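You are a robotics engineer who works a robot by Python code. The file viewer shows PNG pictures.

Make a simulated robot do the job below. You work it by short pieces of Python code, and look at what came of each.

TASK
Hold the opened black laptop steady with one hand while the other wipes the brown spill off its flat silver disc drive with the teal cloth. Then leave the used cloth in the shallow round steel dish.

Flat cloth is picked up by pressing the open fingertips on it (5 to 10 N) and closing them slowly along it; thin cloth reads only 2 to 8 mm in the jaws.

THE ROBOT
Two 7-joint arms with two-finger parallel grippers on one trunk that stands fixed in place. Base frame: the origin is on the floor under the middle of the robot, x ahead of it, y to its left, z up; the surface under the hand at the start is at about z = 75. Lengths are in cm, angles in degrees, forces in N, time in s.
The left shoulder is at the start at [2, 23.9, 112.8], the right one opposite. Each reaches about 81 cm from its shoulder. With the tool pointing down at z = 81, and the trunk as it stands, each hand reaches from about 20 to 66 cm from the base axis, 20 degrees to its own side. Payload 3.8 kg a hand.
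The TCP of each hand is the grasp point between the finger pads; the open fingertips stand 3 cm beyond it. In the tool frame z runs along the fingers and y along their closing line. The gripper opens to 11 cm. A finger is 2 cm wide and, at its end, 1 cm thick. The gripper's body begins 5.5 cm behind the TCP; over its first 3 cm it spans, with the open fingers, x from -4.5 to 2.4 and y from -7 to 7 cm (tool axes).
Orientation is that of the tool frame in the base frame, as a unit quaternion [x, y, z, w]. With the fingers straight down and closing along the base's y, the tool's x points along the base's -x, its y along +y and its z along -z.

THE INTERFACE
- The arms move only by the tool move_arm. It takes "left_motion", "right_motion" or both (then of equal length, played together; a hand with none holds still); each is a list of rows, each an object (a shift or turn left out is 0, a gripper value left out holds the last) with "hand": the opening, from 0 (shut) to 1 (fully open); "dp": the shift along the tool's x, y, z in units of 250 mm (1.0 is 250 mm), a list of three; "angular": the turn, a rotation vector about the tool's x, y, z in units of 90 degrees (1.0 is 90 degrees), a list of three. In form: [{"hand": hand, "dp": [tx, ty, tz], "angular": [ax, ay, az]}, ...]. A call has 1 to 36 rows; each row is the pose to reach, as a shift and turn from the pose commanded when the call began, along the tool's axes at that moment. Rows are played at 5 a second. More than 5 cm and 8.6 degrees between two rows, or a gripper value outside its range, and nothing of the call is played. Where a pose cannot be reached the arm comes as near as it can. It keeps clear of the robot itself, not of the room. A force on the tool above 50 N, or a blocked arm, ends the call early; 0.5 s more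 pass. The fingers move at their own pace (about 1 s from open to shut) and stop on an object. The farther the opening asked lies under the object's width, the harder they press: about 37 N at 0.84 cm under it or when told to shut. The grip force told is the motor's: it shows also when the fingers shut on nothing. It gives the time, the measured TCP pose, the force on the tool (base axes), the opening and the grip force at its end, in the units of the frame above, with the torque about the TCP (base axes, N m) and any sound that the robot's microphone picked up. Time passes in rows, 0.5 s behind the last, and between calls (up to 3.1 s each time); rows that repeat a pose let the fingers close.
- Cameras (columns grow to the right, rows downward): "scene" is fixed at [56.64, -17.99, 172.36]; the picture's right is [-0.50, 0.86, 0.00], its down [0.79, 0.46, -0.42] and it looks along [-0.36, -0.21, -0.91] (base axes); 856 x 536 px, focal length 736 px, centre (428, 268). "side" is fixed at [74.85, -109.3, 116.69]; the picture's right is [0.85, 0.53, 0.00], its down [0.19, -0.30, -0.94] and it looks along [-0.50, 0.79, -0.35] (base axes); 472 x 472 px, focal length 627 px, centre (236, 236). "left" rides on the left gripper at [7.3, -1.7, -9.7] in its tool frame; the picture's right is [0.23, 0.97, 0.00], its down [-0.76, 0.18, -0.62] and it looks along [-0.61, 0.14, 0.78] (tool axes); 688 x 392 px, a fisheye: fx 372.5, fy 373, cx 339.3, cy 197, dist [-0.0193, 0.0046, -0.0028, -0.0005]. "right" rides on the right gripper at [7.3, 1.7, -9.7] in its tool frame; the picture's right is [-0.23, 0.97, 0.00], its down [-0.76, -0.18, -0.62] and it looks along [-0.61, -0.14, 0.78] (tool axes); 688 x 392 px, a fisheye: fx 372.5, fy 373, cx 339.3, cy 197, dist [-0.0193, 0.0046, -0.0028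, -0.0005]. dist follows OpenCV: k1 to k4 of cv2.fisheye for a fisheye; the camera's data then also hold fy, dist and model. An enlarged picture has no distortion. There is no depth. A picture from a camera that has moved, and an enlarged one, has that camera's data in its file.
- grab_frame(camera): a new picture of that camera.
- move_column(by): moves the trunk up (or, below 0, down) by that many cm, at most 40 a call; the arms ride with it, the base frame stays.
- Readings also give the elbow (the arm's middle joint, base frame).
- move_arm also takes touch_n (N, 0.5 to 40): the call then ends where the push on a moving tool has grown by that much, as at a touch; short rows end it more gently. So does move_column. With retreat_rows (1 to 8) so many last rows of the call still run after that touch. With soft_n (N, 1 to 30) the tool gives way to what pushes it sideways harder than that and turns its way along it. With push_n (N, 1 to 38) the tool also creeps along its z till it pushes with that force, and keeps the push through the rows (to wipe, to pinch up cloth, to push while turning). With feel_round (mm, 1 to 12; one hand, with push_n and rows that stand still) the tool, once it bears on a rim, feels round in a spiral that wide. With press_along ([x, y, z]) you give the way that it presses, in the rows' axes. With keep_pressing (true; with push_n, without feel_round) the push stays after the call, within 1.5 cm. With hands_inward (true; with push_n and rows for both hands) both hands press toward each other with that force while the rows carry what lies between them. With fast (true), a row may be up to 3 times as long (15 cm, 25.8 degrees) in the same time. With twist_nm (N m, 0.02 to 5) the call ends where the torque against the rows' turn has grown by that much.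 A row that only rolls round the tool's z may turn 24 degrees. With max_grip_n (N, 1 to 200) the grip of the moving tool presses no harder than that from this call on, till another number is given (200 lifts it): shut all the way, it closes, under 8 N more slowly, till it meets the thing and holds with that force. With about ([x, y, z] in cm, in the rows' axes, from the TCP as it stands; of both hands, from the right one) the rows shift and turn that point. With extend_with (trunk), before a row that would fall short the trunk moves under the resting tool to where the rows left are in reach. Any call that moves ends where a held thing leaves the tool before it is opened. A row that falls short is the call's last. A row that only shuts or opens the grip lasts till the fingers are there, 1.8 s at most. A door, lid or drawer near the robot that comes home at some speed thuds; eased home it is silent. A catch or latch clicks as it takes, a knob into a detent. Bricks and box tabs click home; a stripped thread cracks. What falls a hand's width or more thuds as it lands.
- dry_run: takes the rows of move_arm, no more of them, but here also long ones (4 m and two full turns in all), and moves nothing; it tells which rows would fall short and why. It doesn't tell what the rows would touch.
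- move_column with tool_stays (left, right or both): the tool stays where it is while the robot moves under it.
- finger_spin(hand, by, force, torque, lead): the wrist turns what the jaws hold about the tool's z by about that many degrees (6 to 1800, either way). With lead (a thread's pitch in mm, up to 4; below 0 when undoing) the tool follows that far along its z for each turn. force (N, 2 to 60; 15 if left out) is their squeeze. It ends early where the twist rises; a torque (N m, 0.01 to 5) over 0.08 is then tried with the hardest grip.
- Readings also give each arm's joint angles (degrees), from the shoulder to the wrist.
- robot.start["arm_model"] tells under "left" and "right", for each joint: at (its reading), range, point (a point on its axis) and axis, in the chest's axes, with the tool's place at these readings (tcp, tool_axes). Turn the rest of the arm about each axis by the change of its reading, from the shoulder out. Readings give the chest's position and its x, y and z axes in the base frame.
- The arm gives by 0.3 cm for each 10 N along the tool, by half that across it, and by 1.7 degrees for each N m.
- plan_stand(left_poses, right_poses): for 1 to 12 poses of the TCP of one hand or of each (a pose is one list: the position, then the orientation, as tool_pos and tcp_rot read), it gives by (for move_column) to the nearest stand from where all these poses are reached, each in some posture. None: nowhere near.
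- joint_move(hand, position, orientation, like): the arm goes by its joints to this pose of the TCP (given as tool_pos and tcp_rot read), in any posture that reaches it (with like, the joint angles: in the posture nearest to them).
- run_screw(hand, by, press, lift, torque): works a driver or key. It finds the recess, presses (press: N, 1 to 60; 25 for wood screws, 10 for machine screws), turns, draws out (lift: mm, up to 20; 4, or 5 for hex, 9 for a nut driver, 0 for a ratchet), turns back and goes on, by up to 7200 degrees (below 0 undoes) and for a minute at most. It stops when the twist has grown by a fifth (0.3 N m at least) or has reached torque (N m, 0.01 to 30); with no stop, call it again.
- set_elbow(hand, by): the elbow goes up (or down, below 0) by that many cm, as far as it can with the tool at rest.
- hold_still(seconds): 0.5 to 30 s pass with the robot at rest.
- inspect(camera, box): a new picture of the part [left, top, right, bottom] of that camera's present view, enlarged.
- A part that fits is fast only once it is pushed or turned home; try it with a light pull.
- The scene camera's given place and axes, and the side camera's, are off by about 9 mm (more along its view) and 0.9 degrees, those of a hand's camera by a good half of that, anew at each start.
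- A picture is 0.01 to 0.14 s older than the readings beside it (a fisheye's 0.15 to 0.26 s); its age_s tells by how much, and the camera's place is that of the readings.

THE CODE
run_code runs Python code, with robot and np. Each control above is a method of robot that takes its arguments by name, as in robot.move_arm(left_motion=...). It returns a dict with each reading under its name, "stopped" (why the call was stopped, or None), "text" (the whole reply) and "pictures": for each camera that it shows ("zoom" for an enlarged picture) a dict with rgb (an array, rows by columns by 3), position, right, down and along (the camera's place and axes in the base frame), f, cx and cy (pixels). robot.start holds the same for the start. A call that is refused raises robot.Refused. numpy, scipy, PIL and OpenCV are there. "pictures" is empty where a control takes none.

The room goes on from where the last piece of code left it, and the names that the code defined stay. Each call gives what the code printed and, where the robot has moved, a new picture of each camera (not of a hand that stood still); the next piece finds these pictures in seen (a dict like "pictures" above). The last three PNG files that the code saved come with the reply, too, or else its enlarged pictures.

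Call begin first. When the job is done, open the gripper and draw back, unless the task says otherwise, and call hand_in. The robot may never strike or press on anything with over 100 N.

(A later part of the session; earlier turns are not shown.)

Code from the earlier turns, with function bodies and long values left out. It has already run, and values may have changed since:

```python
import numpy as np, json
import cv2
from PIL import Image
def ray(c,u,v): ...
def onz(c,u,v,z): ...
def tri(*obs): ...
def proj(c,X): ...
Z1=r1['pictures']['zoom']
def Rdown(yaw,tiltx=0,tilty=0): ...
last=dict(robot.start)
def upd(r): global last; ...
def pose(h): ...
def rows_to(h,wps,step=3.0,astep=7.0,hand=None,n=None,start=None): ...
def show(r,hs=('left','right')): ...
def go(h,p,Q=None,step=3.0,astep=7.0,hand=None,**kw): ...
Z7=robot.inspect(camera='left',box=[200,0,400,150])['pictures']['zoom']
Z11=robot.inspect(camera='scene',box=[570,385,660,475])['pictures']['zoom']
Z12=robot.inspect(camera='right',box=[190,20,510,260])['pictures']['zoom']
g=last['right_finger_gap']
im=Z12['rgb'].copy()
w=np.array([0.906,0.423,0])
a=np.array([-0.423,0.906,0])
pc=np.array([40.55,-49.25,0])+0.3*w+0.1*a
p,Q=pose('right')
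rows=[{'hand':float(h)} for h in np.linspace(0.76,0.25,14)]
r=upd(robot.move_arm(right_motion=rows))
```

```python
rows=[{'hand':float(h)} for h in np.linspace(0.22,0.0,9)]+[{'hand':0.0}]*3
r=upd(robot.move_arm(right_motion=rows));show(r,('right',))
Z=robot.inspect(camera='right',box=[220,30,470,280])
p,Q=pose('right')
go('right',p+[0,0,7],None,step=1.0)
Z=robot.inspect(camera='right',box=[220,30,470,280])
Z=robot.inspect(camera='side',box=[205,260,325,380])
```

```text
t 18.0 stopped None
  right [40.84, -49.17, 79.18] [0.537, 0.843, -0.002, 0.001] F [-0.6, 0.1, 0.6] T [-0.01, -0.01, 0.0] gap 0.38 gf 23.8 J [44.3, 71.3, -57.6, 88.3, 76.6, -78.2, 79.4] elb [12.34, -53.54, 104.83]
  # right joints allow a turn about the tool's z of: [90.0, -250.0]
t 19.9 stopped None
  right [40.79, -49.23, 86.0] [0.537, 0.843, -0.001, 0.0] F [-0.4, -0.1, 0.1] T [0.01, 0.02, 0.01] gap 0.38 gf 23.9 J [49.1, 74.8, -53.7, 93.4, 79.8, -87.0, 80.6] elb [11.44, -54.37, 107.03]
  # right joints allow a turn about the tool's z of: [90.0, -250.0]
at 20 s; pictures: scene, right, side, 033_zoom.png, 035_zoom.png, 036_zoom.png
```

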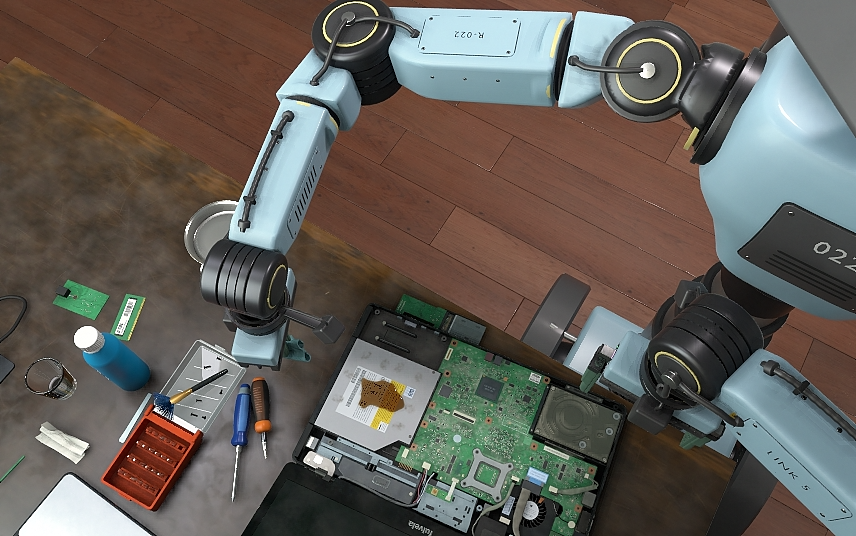

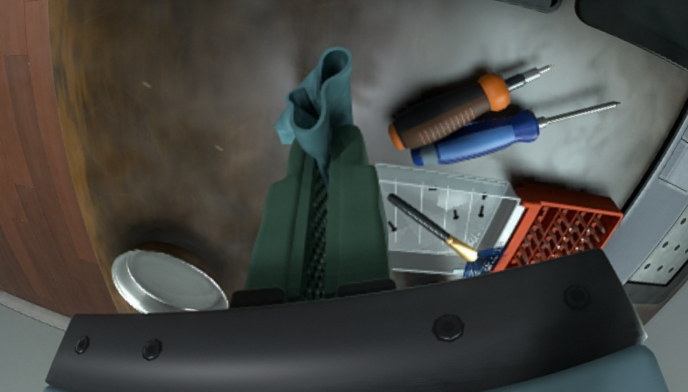

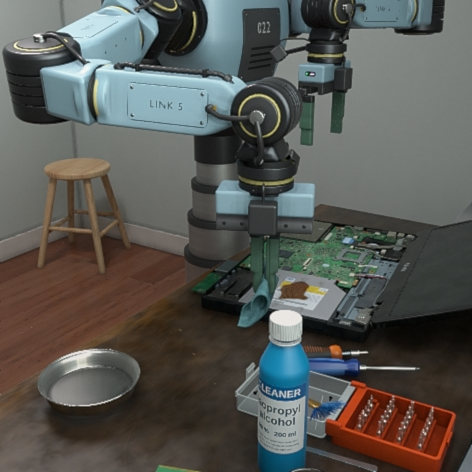

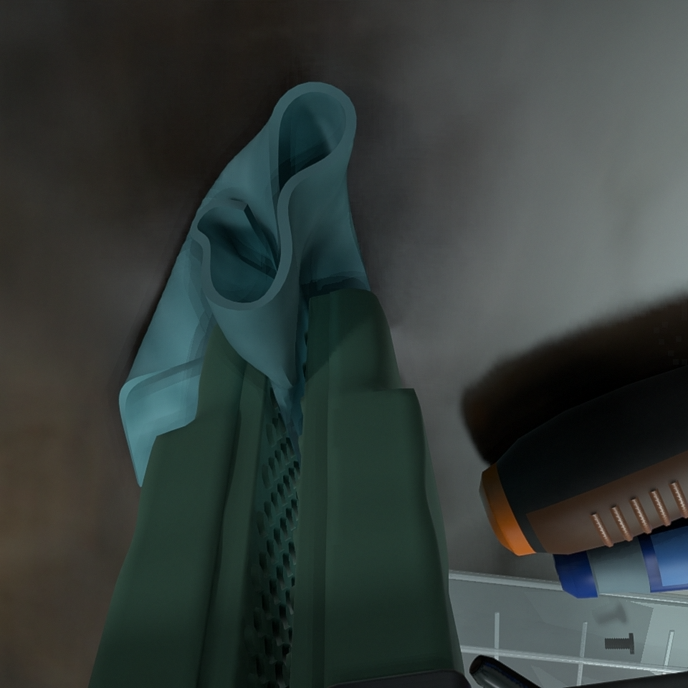

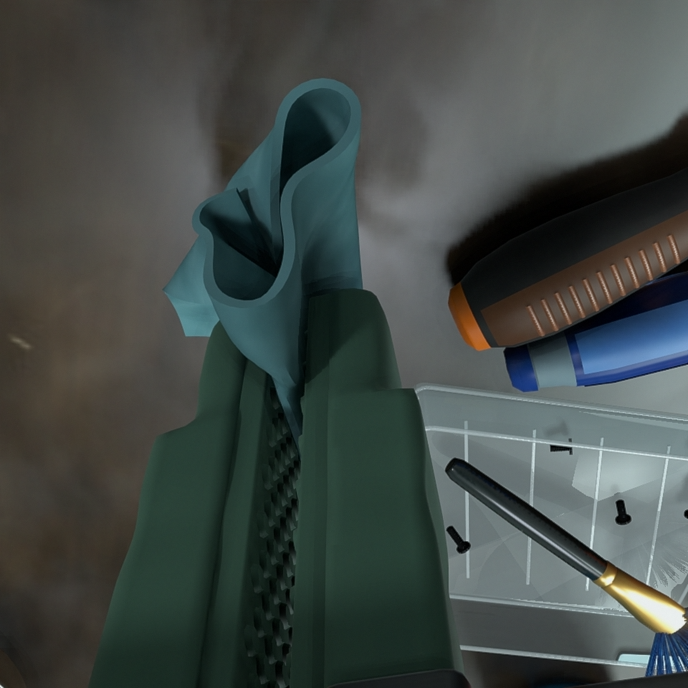

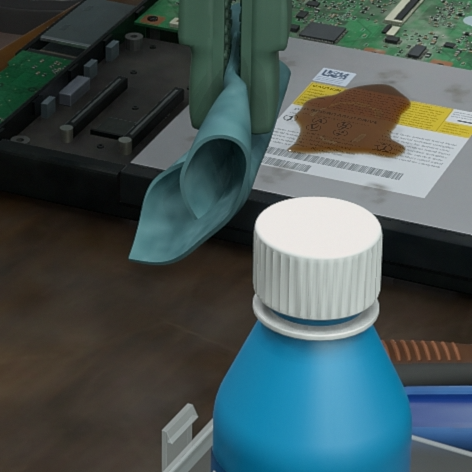

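```python
for (u,v) in ((490,165),(443,320),(385,505)): print(onz(Z11,u,v,77.3).round(2))
go('left',[28.5,-5.8,84],Rdown(-81),step=2,hand=0.36)
ZL=robot.inspect(camera='left',box=[200,10,500,260])['pictures']['zoom']
p,Q=pose('left');g=last['left_finger_gap']
im=ZL['rgb'].copy()
for dz,col in((3,(255,255,0)),(p[2]-77.3,(255,0,0))):
  for s in(-1,1):
    P=[p+Q.apply([x,s*y,dz]) for x,y in((-1,g/2),(1,g/2),(1,g/2+1),(-1,g/2+1))]
    cv2.polylines(im,[np.array([proj(ZL,q) for q in P]).astype(np.int32)],True,col,1)
Image.fromarray(im).save('a.png')
```

```text
[23.91 -7.3  77.3 ]
[27.52 -6.81 77.3 ]
[31.72 -6.26 77.3 ]
t 22.9 stopped None
  left [28.64, -5.87, 83.92] [0.651, 0.759, 0.0, 0.002] F [-0.2, 0.2, -0.3] T [0.0, -0.05, 0.03] gap 3.94 gf 0.1 J [83.7, 3.8, -101.8, 109.0, 79.8, -80.4, 25.5] elb [34.03, 22.96, 108.19]
  # left joints allow a turn about the tool's z of: [190.0, -150.0]
at 23 s; pictures: scene, left, side, a.png
```

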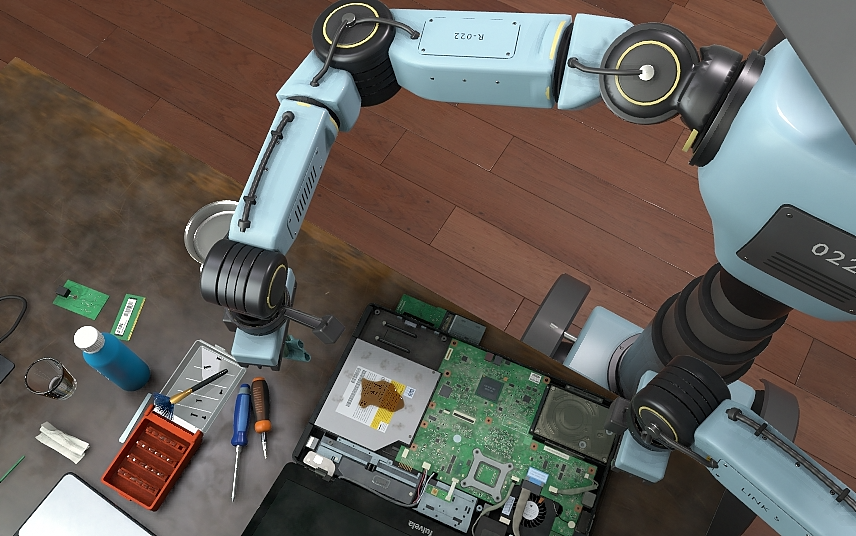

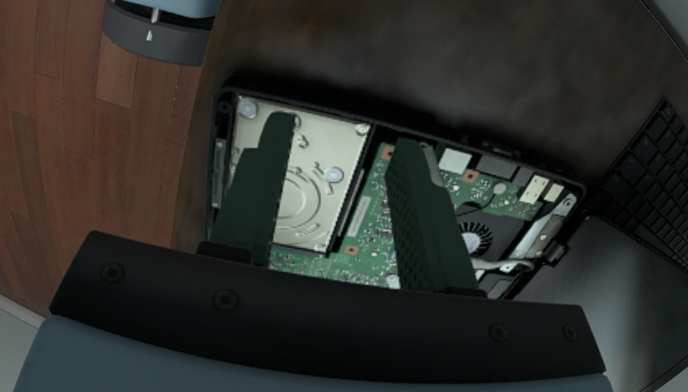

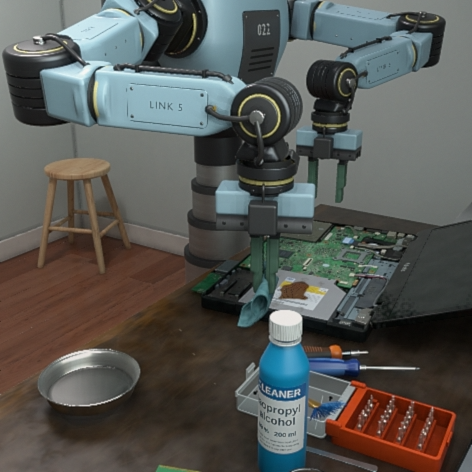

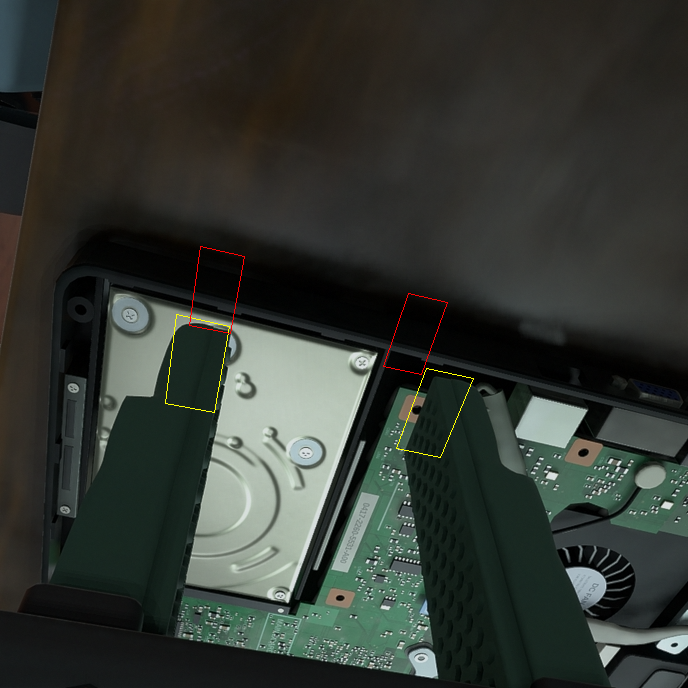

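```python
for n,(a_,b_) in dict(s2=((538,87),(129,315)),s3=((517,354),(362,361)),pad3=((451,585),(584,452)),coin=((440,649),(650,475)),boss=((527,13),(80,309))).items(): print(n,tri((Z7,*a_),(ZL,*b_)))
for z in (77,77.3,77.6):
  print(z,[onz(ZL,u,v,z).round(2) for u,v in ((210,299),(400,344))])
ZL2=robot.inspect(camera='left',box=[220,70,420,170])['pictures']['zoom']
im=(255*(ZL2['rgb']/255.)**0.5).astype(np.uint8);Image.fromarray(im).save('a.png')
```

```text
s2 (array([24.3 , -7.65, 77.14]), [0.13, 0.13])
s3 (array([30.08, -6.64, 77.26]), [0.11, 0.11])
pad3 (array([36.91, -6.87, 77.4 ]), [0.06, 0.06])
coin (array([39.  , -6.76, 77.58]), [0.03, 0.03])
boss (array([23.08, -8.22, 76.63]), [0.14, 0.14])
77 [array([26.14, -6.63, 77.  ]), array([30.96, -5.99, 77.  ])]
77.3 [array([26.14, -6.49, 77.3 ]), array([30.86, -5.86, 77.3 ])]
77.6 [array([26.13, -6.35, 77.6 ]), array([30.77, -5.73, 77.6 ])]
at 23 s; pictures: a.png
```

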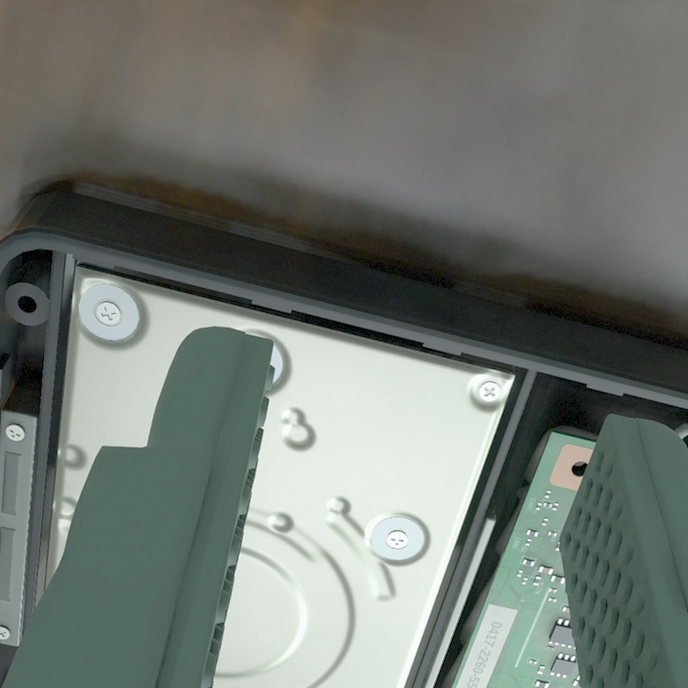

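```python
go('left',[28.1,-6.1,81.6],Rdown(-82.4),step=1.0)
r=go('left',[28.1,-6.1,79.6],Rdown(-82.4),step=0.2,touch_n=3)
ZL2=robot.inspect(camera='left',box=[220,70,480,200])['pictures']['zoom']
im=(255*(ZL2['rgb']/255.)**0.5).astype(np.uint8);Image.fromarray(im).save('a.png')
Zs=robot.inspect(camera='side',box=[280,180,380,260])['pictures']['zoom'];Image.fromarray(Zs['rgb']).save('b.png')
```

```text
t 23.9 stopped None
  left [27.98, -6.17, 81.61] [0.658, 0.753, -0.001, 0.0] F [-0.4, -0.1, 0.4] T [0.0, 0.03, -0.02] gap 3.94 gf 0.0 J [81.5, 2.9, -104.0, 108.0, 77.2, -79.1, 25.1] elb [33.96, 22.68, 106.9]
  # left joints allow a turn about the tool's z of: [200.0, -160.0]
t 26.8 stopped stopped in row 11 (left hand): the force on the tool changed by as much as was asked; the commanded pose now lies on the row's line, as far along as the tool got
  left [28.04, -5.98, 79.84] [0.658, 0.753, -0.001, 0.0] F [-0.2, 0.6, 0.6] T [0.03, -0.01, 0.01] gap 3.94 gf 0.0 J [79.7, 2.7, -105.6, 106.6, 75.2, -77.8, 24.5] elb [33.35, 22.86, 105.85]
  # left joints allow a turn about the tool's z of: [200.0, -170.0]
  # stopped in row 11 (left hand): the force on the tool changed by as much as was asked; the commanded pose now lies on the row's line, as far along as the tool got
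at 27 s; pictures: scene, left, side, a.png, b.png
```

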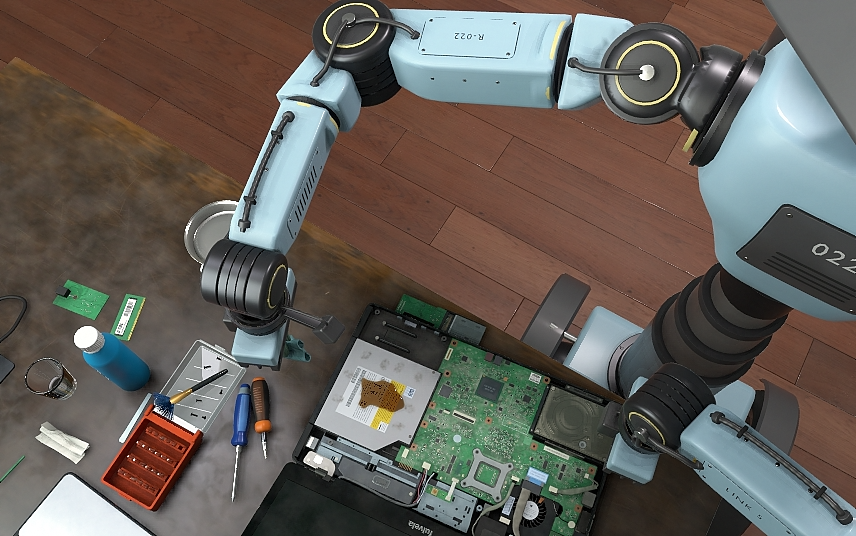

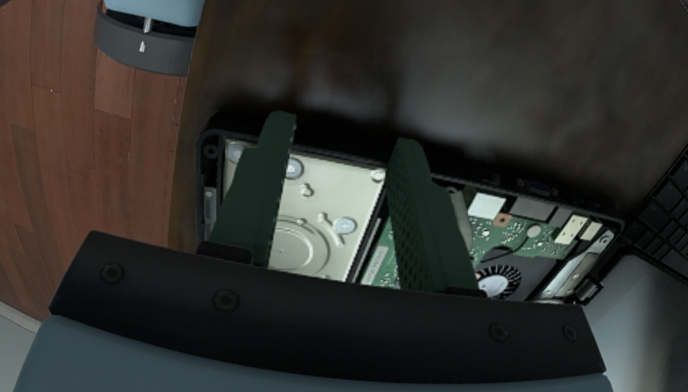

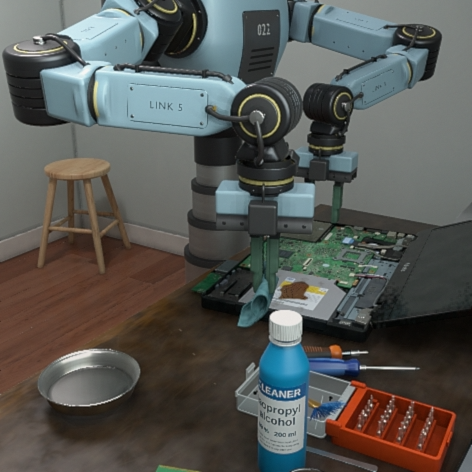

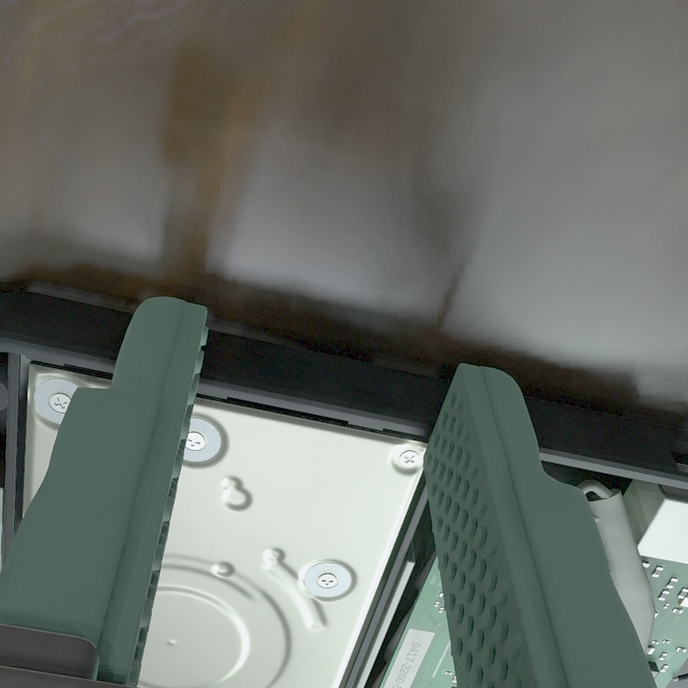

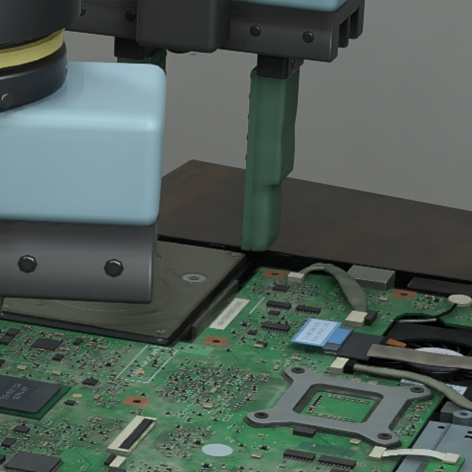

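```python
go('left',[28.05,-6.0,80.5],Rdown(-82.4),step=0.5)
go('left',[28.1,-6.62,80.5],Rdown(-82.4),step=0.3)
r=go('left',[28.1,-6.62,79.4],Rdown(-82.4),step=0.15,touch_n=3)
ZL2=robot.inspect(camera='left',box=[220,70,480,200])['pictures']['zoom']
im=(255*(ZL2['rgb']/255.)**0.5).astype(np.uint8);Image.fromarray(im).save('a.png')
```

```text
t 27.5 stopped None
  left [28.01, -6.01, 80.61] [0.658, 0.753, -0.001, 0.0] F [-0.2, 0.2, 0.3] T [0.01, -0.04, 0.0] gap 3.94 gf 0.0 J [80.2, 2.9, -104.9, 107.1, 75.8, -78.4, 24.7] elb [33.99, 22.41, 106.23]
  # left joints allow a turn about the tool's z of: [200.0, -160.0]
t 28.4 stopped None
  left [28.09, -6.61, 80.58] [0.661, 0.751, 0.001, -0.004] F [0.1, 0.2, 0.6] T [-0.02, -0.01, 0.04] gap 3.94 gf 0.1 J [80.1, 1.6, -104.8, 105.4, 76.5, -78.7, 23.7] elb [33.8, 21.86, 106.05]
  # left joints allow a turn about the tool's z of: [190.0, -170.0]
t 30.1 stopped stopped in row 6 (left hand): the force on the tool changed by as much as was asked; the commanded pose now lies on the row's line, as far along as the tool got
  left [28.13, -6.72, 79.95] [0.658, 0.753, -0.001, 0.001] F [-0.2, -0.4, 0.3] T [0.02, 0.0, -0.04] gap 3.97 gf 0.0 J [79.4, 1.8, -105.3, 105.4, 75.3, -78.0, 24.3] elb [33.47, 22.07, 105.62]
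  # left joints allow a turn about the tool's z of: [200.0, -170.0]
  # stopped in row 6 (left hand): the force on the tool changed by as much as was asked; the commanded pose now lies on the row's line, as far along as the tool got
at 30 s; pictures: scene, left, side, a.png
```

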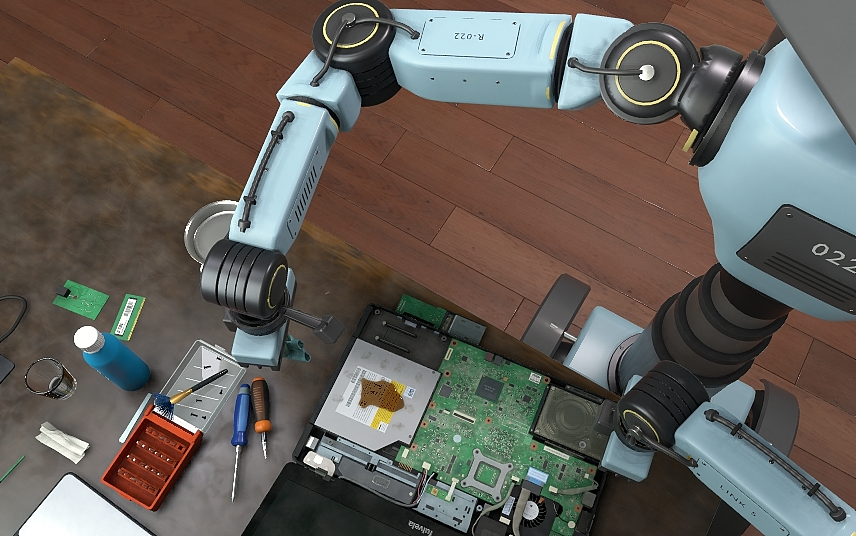

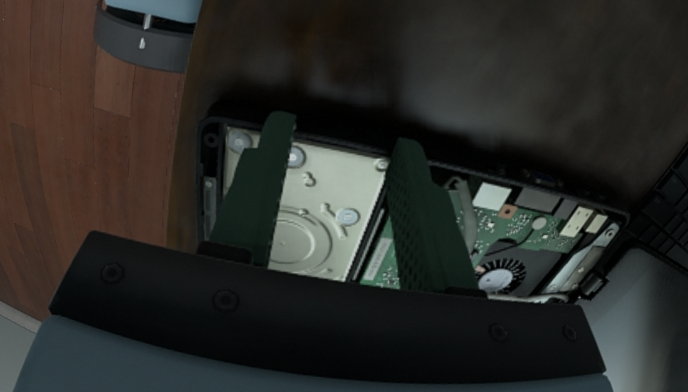

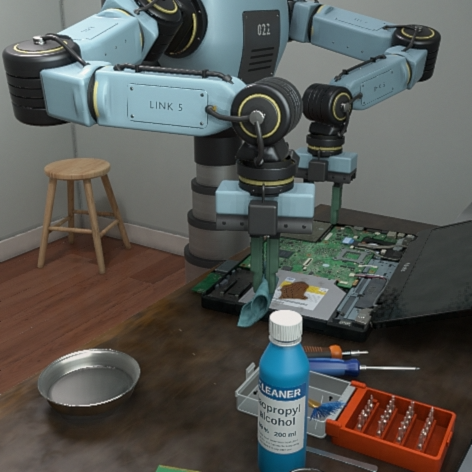

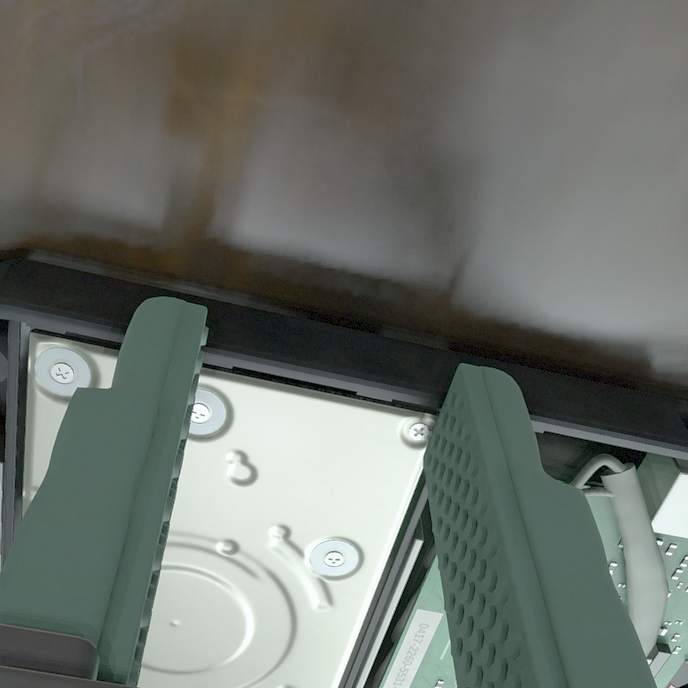

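```python
r=upd(robot.move_arm(left_motion=[{'dp':[0,0,0]}]*10,push_n=14,keep_pressing=True));show(r)
ex=np.array([0.991,0.132,0]);ey=np.array([-0.132,0.991,0]);C=np.array([38.1,-36.0,0])
def loc(P): return np.array([(P-C)@ex,(P-C)@ey]).round(2)
print('spill',[loc(onz(Z1,u,v,77.3)) for u,v in ((433,239),(467,247),(507,249),(536,302),(510,321),(470,305),(435,313),(425,303),(432,270))])
print('drive',[loc(onz(Z1,u,v,77.3)) for u,v in ((421,143),(318,350),(465,417),(525,391),(553,403),(627,226))])
rows=rows_to('right',[([40.8,-49.2,88],Rdown(-65)),([36,-36.5,88],Rdown(-82.4))],step=2)
r=upd(robot.move_arm(right_motion=rows));show(r)
```

```text
t 32.2 stopped None
  left [28.14, -6.73, 79.95] [0.658, 0.753, 0.001, -0.001] F [-1.9, 4.8, 14.4] T [0.13, 0.12, -0.01] gap 3.97 gf 0.6 J [79.3, 1.6, -105.2, 105.0, 75.5, -78.2, 24.0] elb [33.68, 21.9, 105.83]
  right [40.69, -49.21, 86.15] [0.537, 0.843, -0.002, 0.001] F [0.2, 0.8, -0.4] T [-0.07, 0.03, 0.01] gap 0.38 gf 24.7 J [49.5, 74.8, -53.5, 93.5, 79.9, -87.6, 80.6] elb [11.12, -54.48, 106.53]
  # left joints allow a turn about the tool's z of: [200.0, -170.0]
spill [array([-1.27, -3.3 ]), array([-1.57, -1.4 ]), array([-2.31,  0.65]), array([-0.23,  3.27]), array([1.25, 2.4 ]), array([1.28, 0.07]), array([ 2.4 , -1.48]), array([ 2.11, -2.21]), array([ 0.32, -2.62])]
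drive [array([-6.02, -6.23]), array([ 6.61, -6.38]), array([6.8 , 2.28]), array([4.35, 4.63]), array([4.36, 6.24]), array([-6.02,  6.19])]
t 34.9 stopped None
  left [28.14, -6.74, 79.95] [0.658, 0.753, 0.001, -0.001] F [-1.2, 4.4, 15.0] T [0.14, 0.09, 0.03] gap 3.97 gf 0.3 J [79.3, 1.6, -105.2, 105.0, 75.5, -78.3, 24.0] elb [33.68, 21.9, 105.83]
  right [36.03, -36.52, 87.96] [0.658, 0.753, 0.0, 0.001] F [-0.7, 0.1, -0.2] T [0.02, 0.01, 0.05] gap 0.34 gf 23.7 J [48.1, 73.0, -52.3, 118.5, 78.6, -92.7, 123.5] elb [12.08, -54.08, 106.19]
  # right joints allow a turn about the tool's z of: [50.0, -290.0]
at 35 s; pictures: scene, right, side
```

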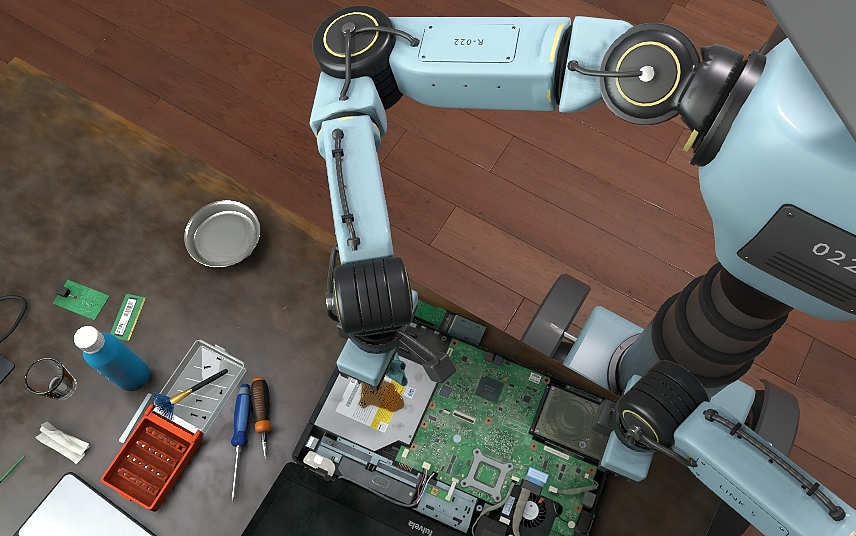

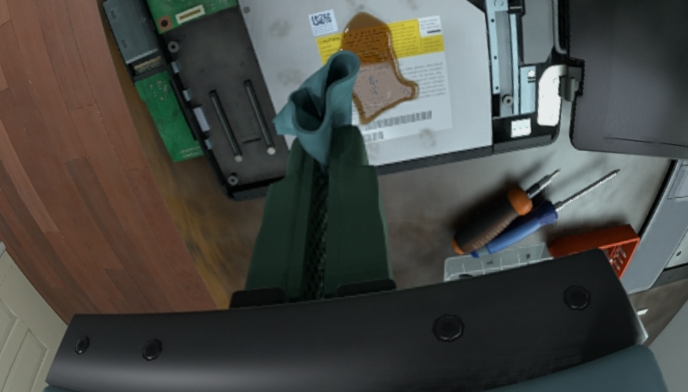

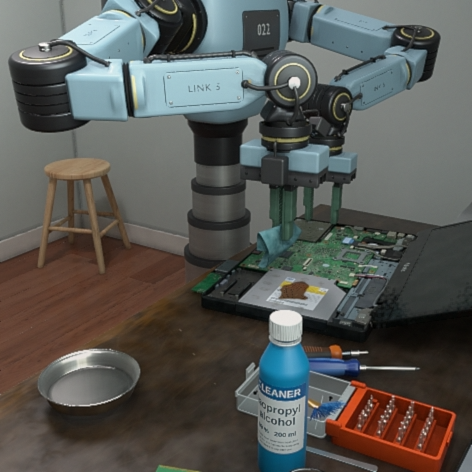

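```python
def W(x,y,z): return C+x*ex+y*ey+np.array([0,0,z])
QW=Rdown(-82.4)
go('right',W(-3.0,-0.2,84.5),QW,step=1.2)
r=go('right',W(-2.8,-0.2,79.9),QW,step=0.25,touch_n=3);show(r,('left',))
Za=robot.inspect(camera='right',box=[200,10,480,240])
Zb=robot.inspect(camera='side',box=[230,240,350,330])
```

```text
t 36.0 stopped None
  right [35.08, -36.48, 84.46] [0.659, 0.752, 0.001, 0.001] F [0.4, 0.5, -0.1] T [0.04, 0.04, 0.05] gap 0.34 gf 24.1 J [43.5, 73.9, -54.3, 119.1, 75.0, -87.3, 123.9] elb [10.78, -54.14, 105.43]
  # right joints allow a turn about the tool's z of: [50.0, -290.0]
t 40.2 stopped stopped in row 19 (right hand): the force on the tool changed by as much as was asked; the commanded pose now lies on the row's line, as far along as the tool got
  right [35.48, -36.64, 80.48] [0.659, 0.752, 0.001, 0.0] F [-0.5, 0.1, 2.2] T [0.0, 0.01, 0.04] gap 0.34 gf 23.4 J [40.0, 71.8, -56.2, 115.6, 71.1, -83.0, 122.9] elb [11.65, -53.88, 103.94]
  # right joints allow a turn about the tool's z of: [50.0, -290.0]
  # stopped in row 19 (right hand): the force on the tool changed by as much as was asked; the commanded pose now lies on the row's line, as far along as the tool got
t 40.2 stopped stopped in row 19 (right hand): the force on the tool changed by as much as was asked; the commanded pose now lies on the row's line, as far along as the tool got
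  left [28.15, -6.75, 79.95] [0.658, 0.753, 0.001, -0.001] F [-1.6, 4.9, 15.2] T [0.18, 0.04, -0.01] gap 3.97 gf 0.4 J [79.3, 1.6, -105.1, 105.0, 75.5, -78.3, 24.0] elb [33.68, 21.9, 105.83]
  # right joints allow a turn about the tool's z of: [50.0, -290.0]
  # stopped in row 19 (right hand): the force on the tool changed by as much as was asked; the commanded pose now lies on the row's line, as far along as the tool got
at 40 s; pictures: scene, right, side, 057_zoom.png, 058_zoom.png
```

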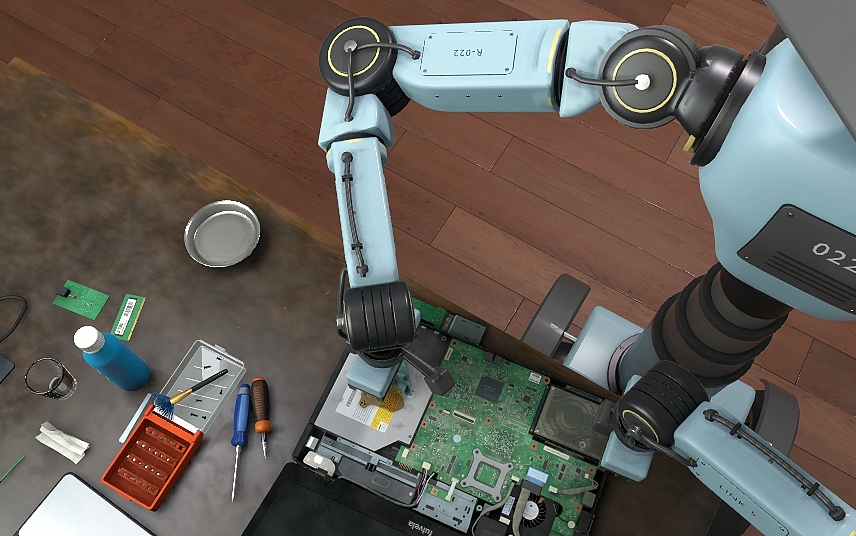

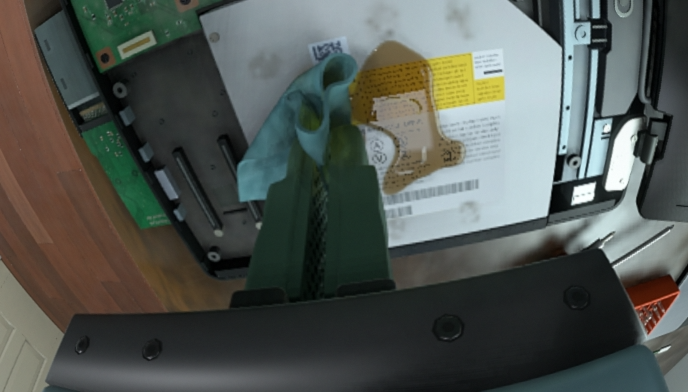

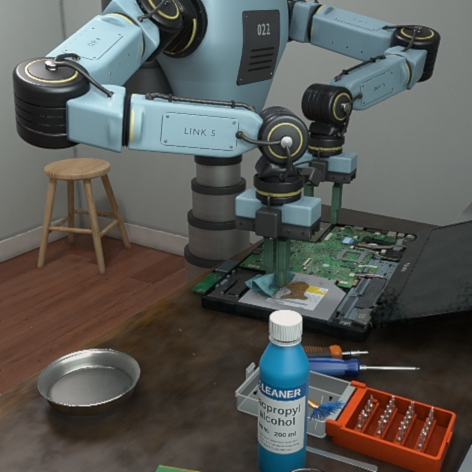

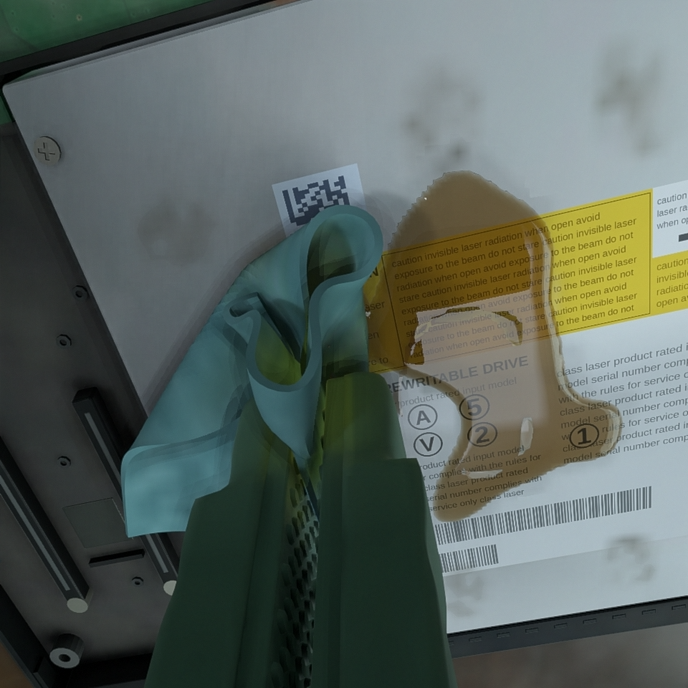

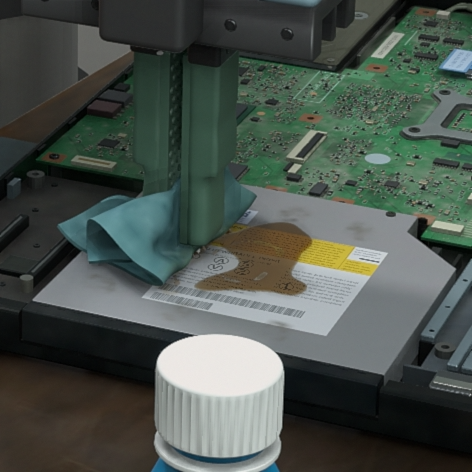

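```python
def wipe(pts,push=5,step=0.6,pre=2):
    p,Q=pose('right')
    rows=[{'dp':[0,0,0]}]*pre+rows_to('right',[(W(x,y,p[2]),Q) for x,y in pts],step=step)
    assert len(rows)<=36,len(rows)
    r=upd(robot.move_arm(right_motion=rows,push_n=push));show(r);print('loc',loc(pose('right')[0]));return r
wipe([(4.0,-0.2)],step=0.5)
Za=robot.inspect(camera='right',box=[160,10,440,240])
Zb=robot.inspect(camera='side',box=[230,240,350,330])
```

```text
t 43.8 stopped None
  left [28.15, -6.75, 79.95] [0.658, 0.753, 0.001, -0.001] F [0.3, 4.6, 14.2] T [0.14, 0.24, -0.02] gap 3.97 gf 0.6 J [79.2, 1.6, -105.1, 105.0, 75.4, -78.3, 24.0] elb [33.51, 22.02, 105.71]
  right [42.01, -35.69, 80.48] [0.658, 0.753, 0.001, -0.002] F [-2.1, 0.2, 5.2] T [0.01, 0.07, 0.02] gap 0.34 gf 24.1 J [46.2, 60.3, -55.9, 101.5, 69.5, -88.6, 117.5] elb [16.37, -50.85, 101.2]
  # right joints allow a turn about the tool's z of: [70.0, -290.0]
loc [ 3.92 -0.21]
at 44 s; pictures: scene, right, side, 061_zoom.png, 062_zoom.png
```

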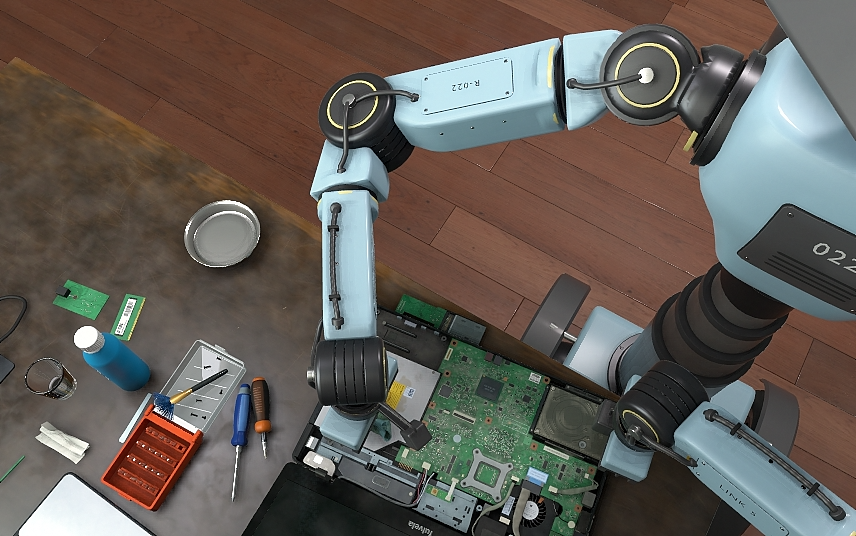

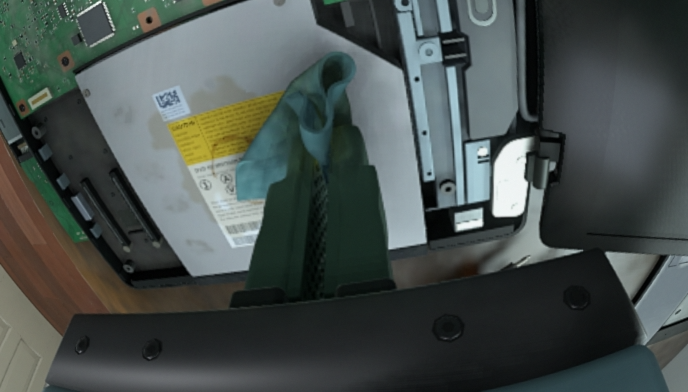

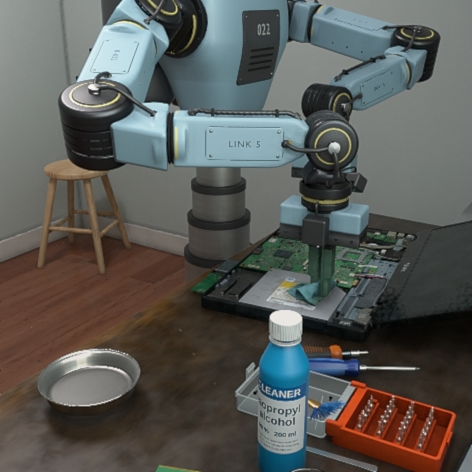

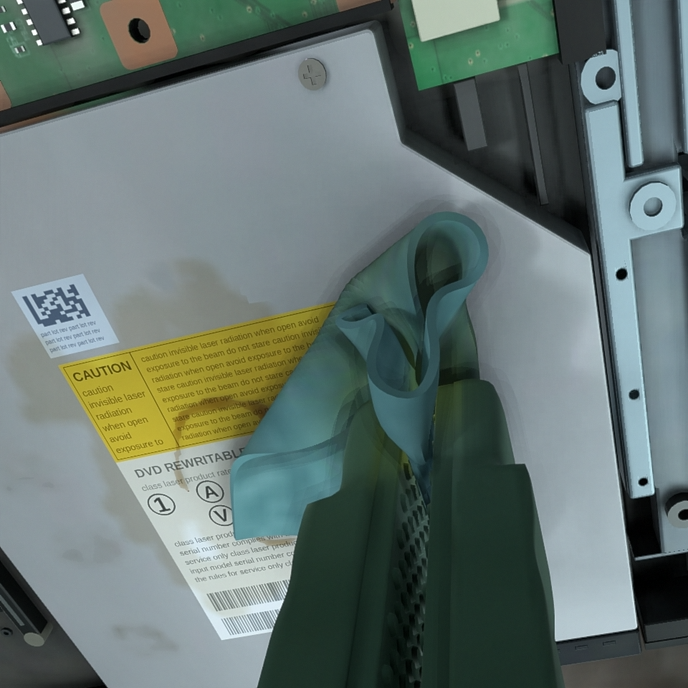

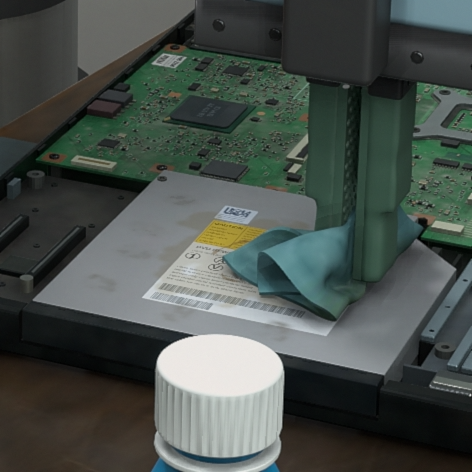

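```python
def look(tag=''):
    p,Q=pose('right')
    rows=rows_to('right',[([p[0],p[1],86],QW),(W(0,-10,87.5),QW)],step=1.8)
    r=upd(robot.move_arm(right_motion=rows));show(r)
    global Za,Zb,Zc
    Za=robot.inspect(camera='scene',box=[305,330,455,455])['pictures']['zoom']
    Zb=robot.inspect(camera='side',box=[235,245,355,335])['pictures']['zoom']
    Zc=robot.grab_frame(camera='right')['pictures']['right']
def rect(c,z=77.15,s=50,half=7):
    n=int(2*half*s)
    ys,xs=np.meshgrid(np.linspace(-half,half,n),np.linspace(-half,half,n))
    P=C+xs[...,None]*ex+ys[...,None]*ey+np.array([0,0,z])
    v=P-np.array(c['position']);q=np.stack([v@np.array(c[k]) for k in('right','down','along')],-1)
    u=c['cx']+c['f']*q[...,0]/q[...,2];vv=c['cy']+c['f']*q[...,1]/q[...,2]
    im=cv2.remap(np.ascontiguousarray(c['rgb']),u.astype(np.float32),vv.astype(np.float32),cv2.INTER_CUBIC)
    for k in range(-6,7,2):
        t=int((k+half)*s);cv2.line(im,(t,0),(t,10),(255,0,0),1);cv2.line(im,(0,t),(10,t),(255,0,0),1)
        cv2.putText(im,str(k),(t+2,22),0,0.45,(255,0,0));cv2.putText(im,str(k),(12,t+4),0,0.45,(255,0,0))
    return im
look()
Image.fromarray(np.hstack([rect(Z1),rect(Za)])).save('a.png')
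Image.fromarray(Zb['rgb']).save('b.png')
```

```text
t 46.5 stopped None
  left [28.15, -6.76, 79.95] [0.658, 0.753, 0.001, -0.001] F [-1.2, 4.0, 15.3] T [0.14, 0.06, 0.01] gap 3.97 gf 0.3 J [79.3, 1.6, -105.1, 105.0, 75.4, -78.3, 24.0] elb [33.78, 21.79, 105.69]
  right [39.56, -45.88, 87.28] [0.659, 0.752, 0.001, -0.001] F [0.2, -0.4, -0.1] T [0.0, 0.03, 0.05] gap 0.34 gf 24.2 J [46.4, 75.1, -49.1, 101.1, 79.8, -90.2, 104.6] elb [10.86, -54.63, 106.87]
  # right joints allow a turn about the tool's z of: [60.0, -270.0]
at 46 s; pictures: scene, right, side, a.png, b.png
```

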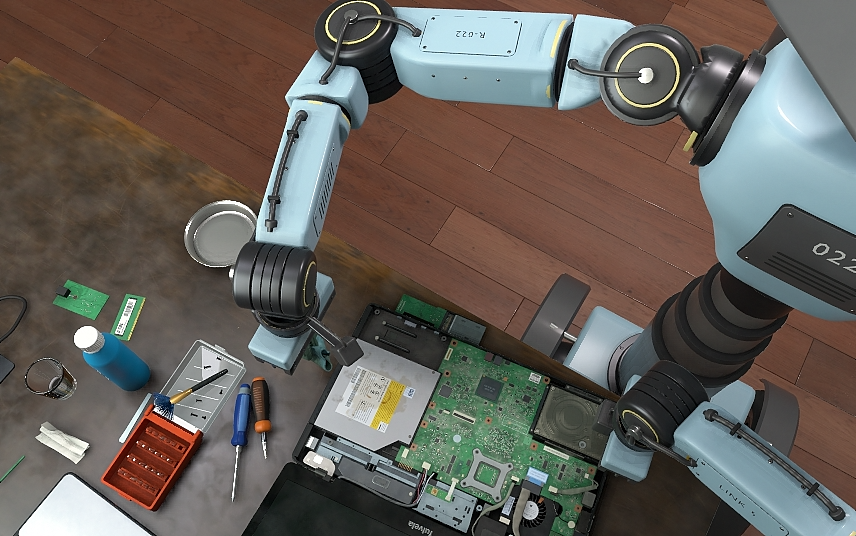

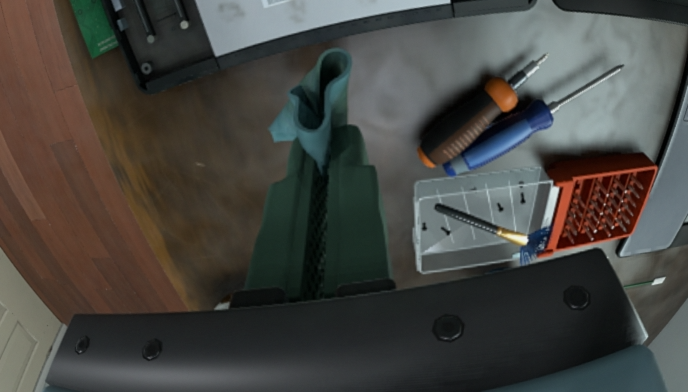

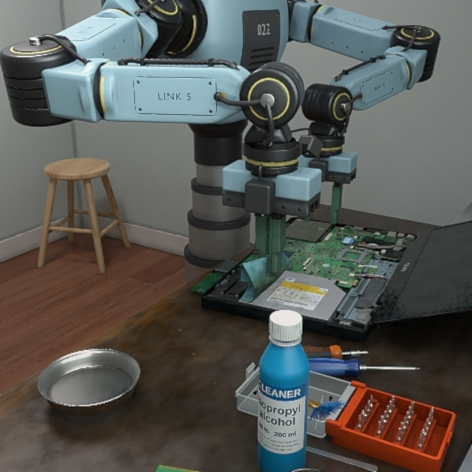

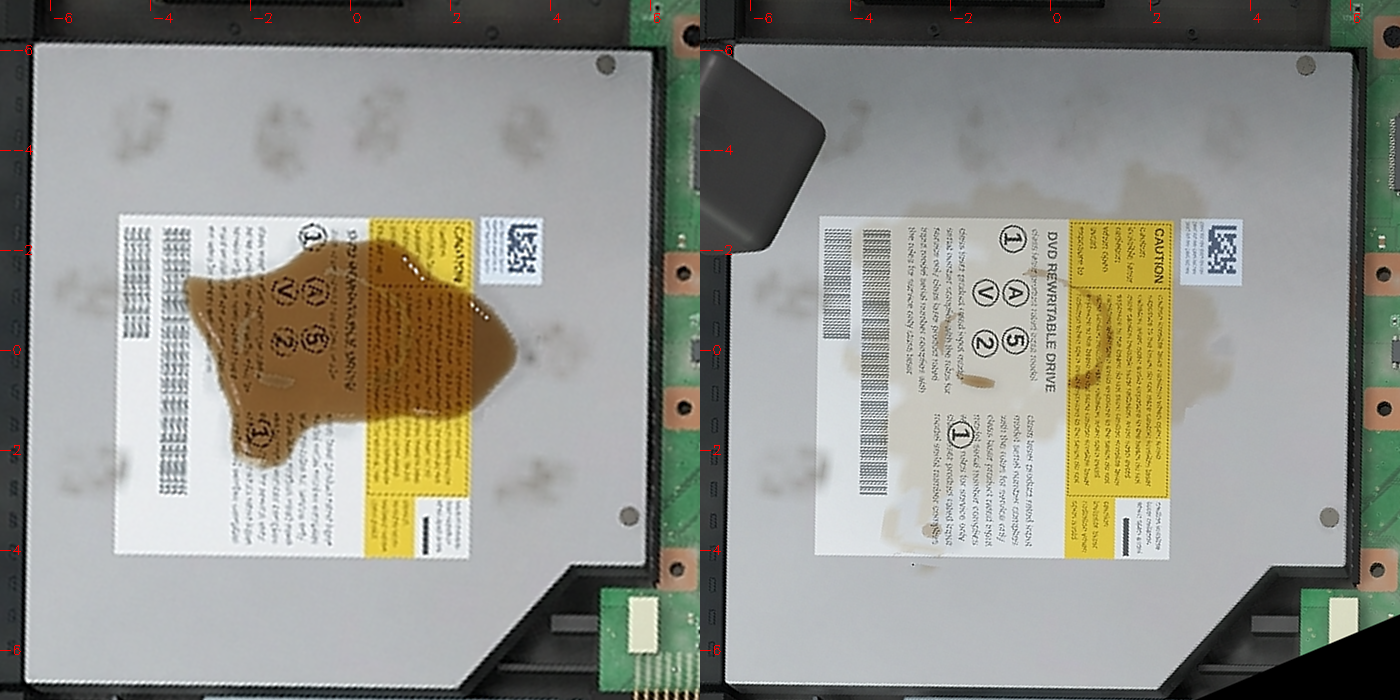

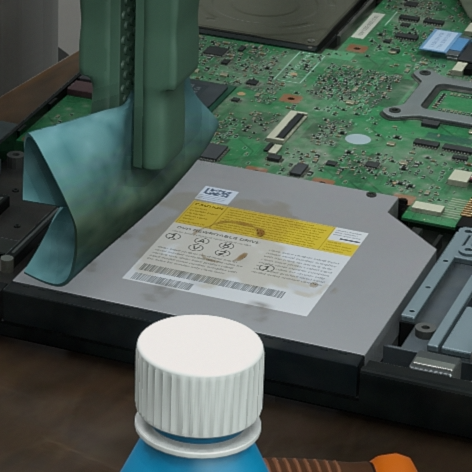

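```python
def land(x,y,Q=None,dx=0.5):
    Q=QW if Q is None else Q
    rows=rows_to('right',[(W(x-dx,y,86),Q),(W(x-dx,y,83.5),Q)],step=2)
    r=upd(robot.move_arm(right_motion=rows))
    r=go('right',W(x,y,80.0),Q,step=0.35,touch_n=2.5);show(r,('left',))
land(-3.6,-0.4)
wipe([(3.0,-0.4),(-2.5,-0.4),(3.0,-0.4)],push=7,step=0.6)
Za=robot.inspect(camera='right',box=[160,10,440,240])
Zb=robot.inspect(camera='side',box=[230,240,350,330])
```

```text
t 51.1 stopped stopped in row 10 (right hand): the force on the tool changed by as much as was asked; the commanded pose now lies on the row's line, as far along as the tool got
  right [34.33, -36.98, 80.51] [0.658, 0.753, 0.0, 0.004] F [0.9, -0.1, 0.5] T [-0.02, -0.02, 0.01] gap 0.34 gf 23.8 J [39.1, 73.9, -56.3, 117.9, 70.9, -82.0, 123.8] elb [10.55, -54.38, 104.43]
  # right joints allow a turn about the tool's z of: [50.0, -290.0]
  # stopped in row 10 (right hand): the force on the tool changed by as much as was asked; the commanded pose now lies on the row's line, as far along as the tool got
t 51.1 stopped stopped in row 10 (right hand): the force on the tool changed by as much as was asked; the commanded pose now lies on the row's line, as far along as the tool got
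  left [28.15, -6.75, 79.95] [0.658, 0.753, -0.001, 0.0] F [-0.1, 2.1, 13.5] T [0.11, 0.09, -0.01] gap 3.97 gf 0.1 J [79.4, 1.8, -105.0, 105.2, 75.5, -78.3, 24.1] elb [33.67, 21.82, 105.69]
  # right joints allow a turn about the tool's z of: [50.0, -290.0]
  # stopped in row 10 (right hand): the force on the tool changed by as much as was asked; the commanded pose now lies on the row's line, as far along as the tool got
t 58.3 stopped None
  left [28.15, -6.76, 79.95] [0.658, 0.753, -0.001, 0.0] F [0.7, 1.8, 13.9] T [0.04, 0.22, -0.04] gap 3.97 gf 0.2 J [79.3, 1.8, -104.9, 105.2, 75.4, -78.3, 24.0] elb [33.67, 21.82, 105.69]
  right [41.13, -36.06, 80.39] [0.658, 0.753, -0.004, 0.001] F [-2.9, -0.2, 7.4] T [0.03, 0.08, 0.03] gap 0.34 gf 23.9 J [44.9, 61.4, -54.9, 103.6, 69.1, -89.2, 118.2] elb [15.57, -51.06, 101.03]
  # right joints allow a turn about the tool's z of: [70.0, -290.0]
loc [ 2.99 -0.46]
at 58 s; pictures: scene, right, side, 072_zoom.png, 073_zoom.png
```

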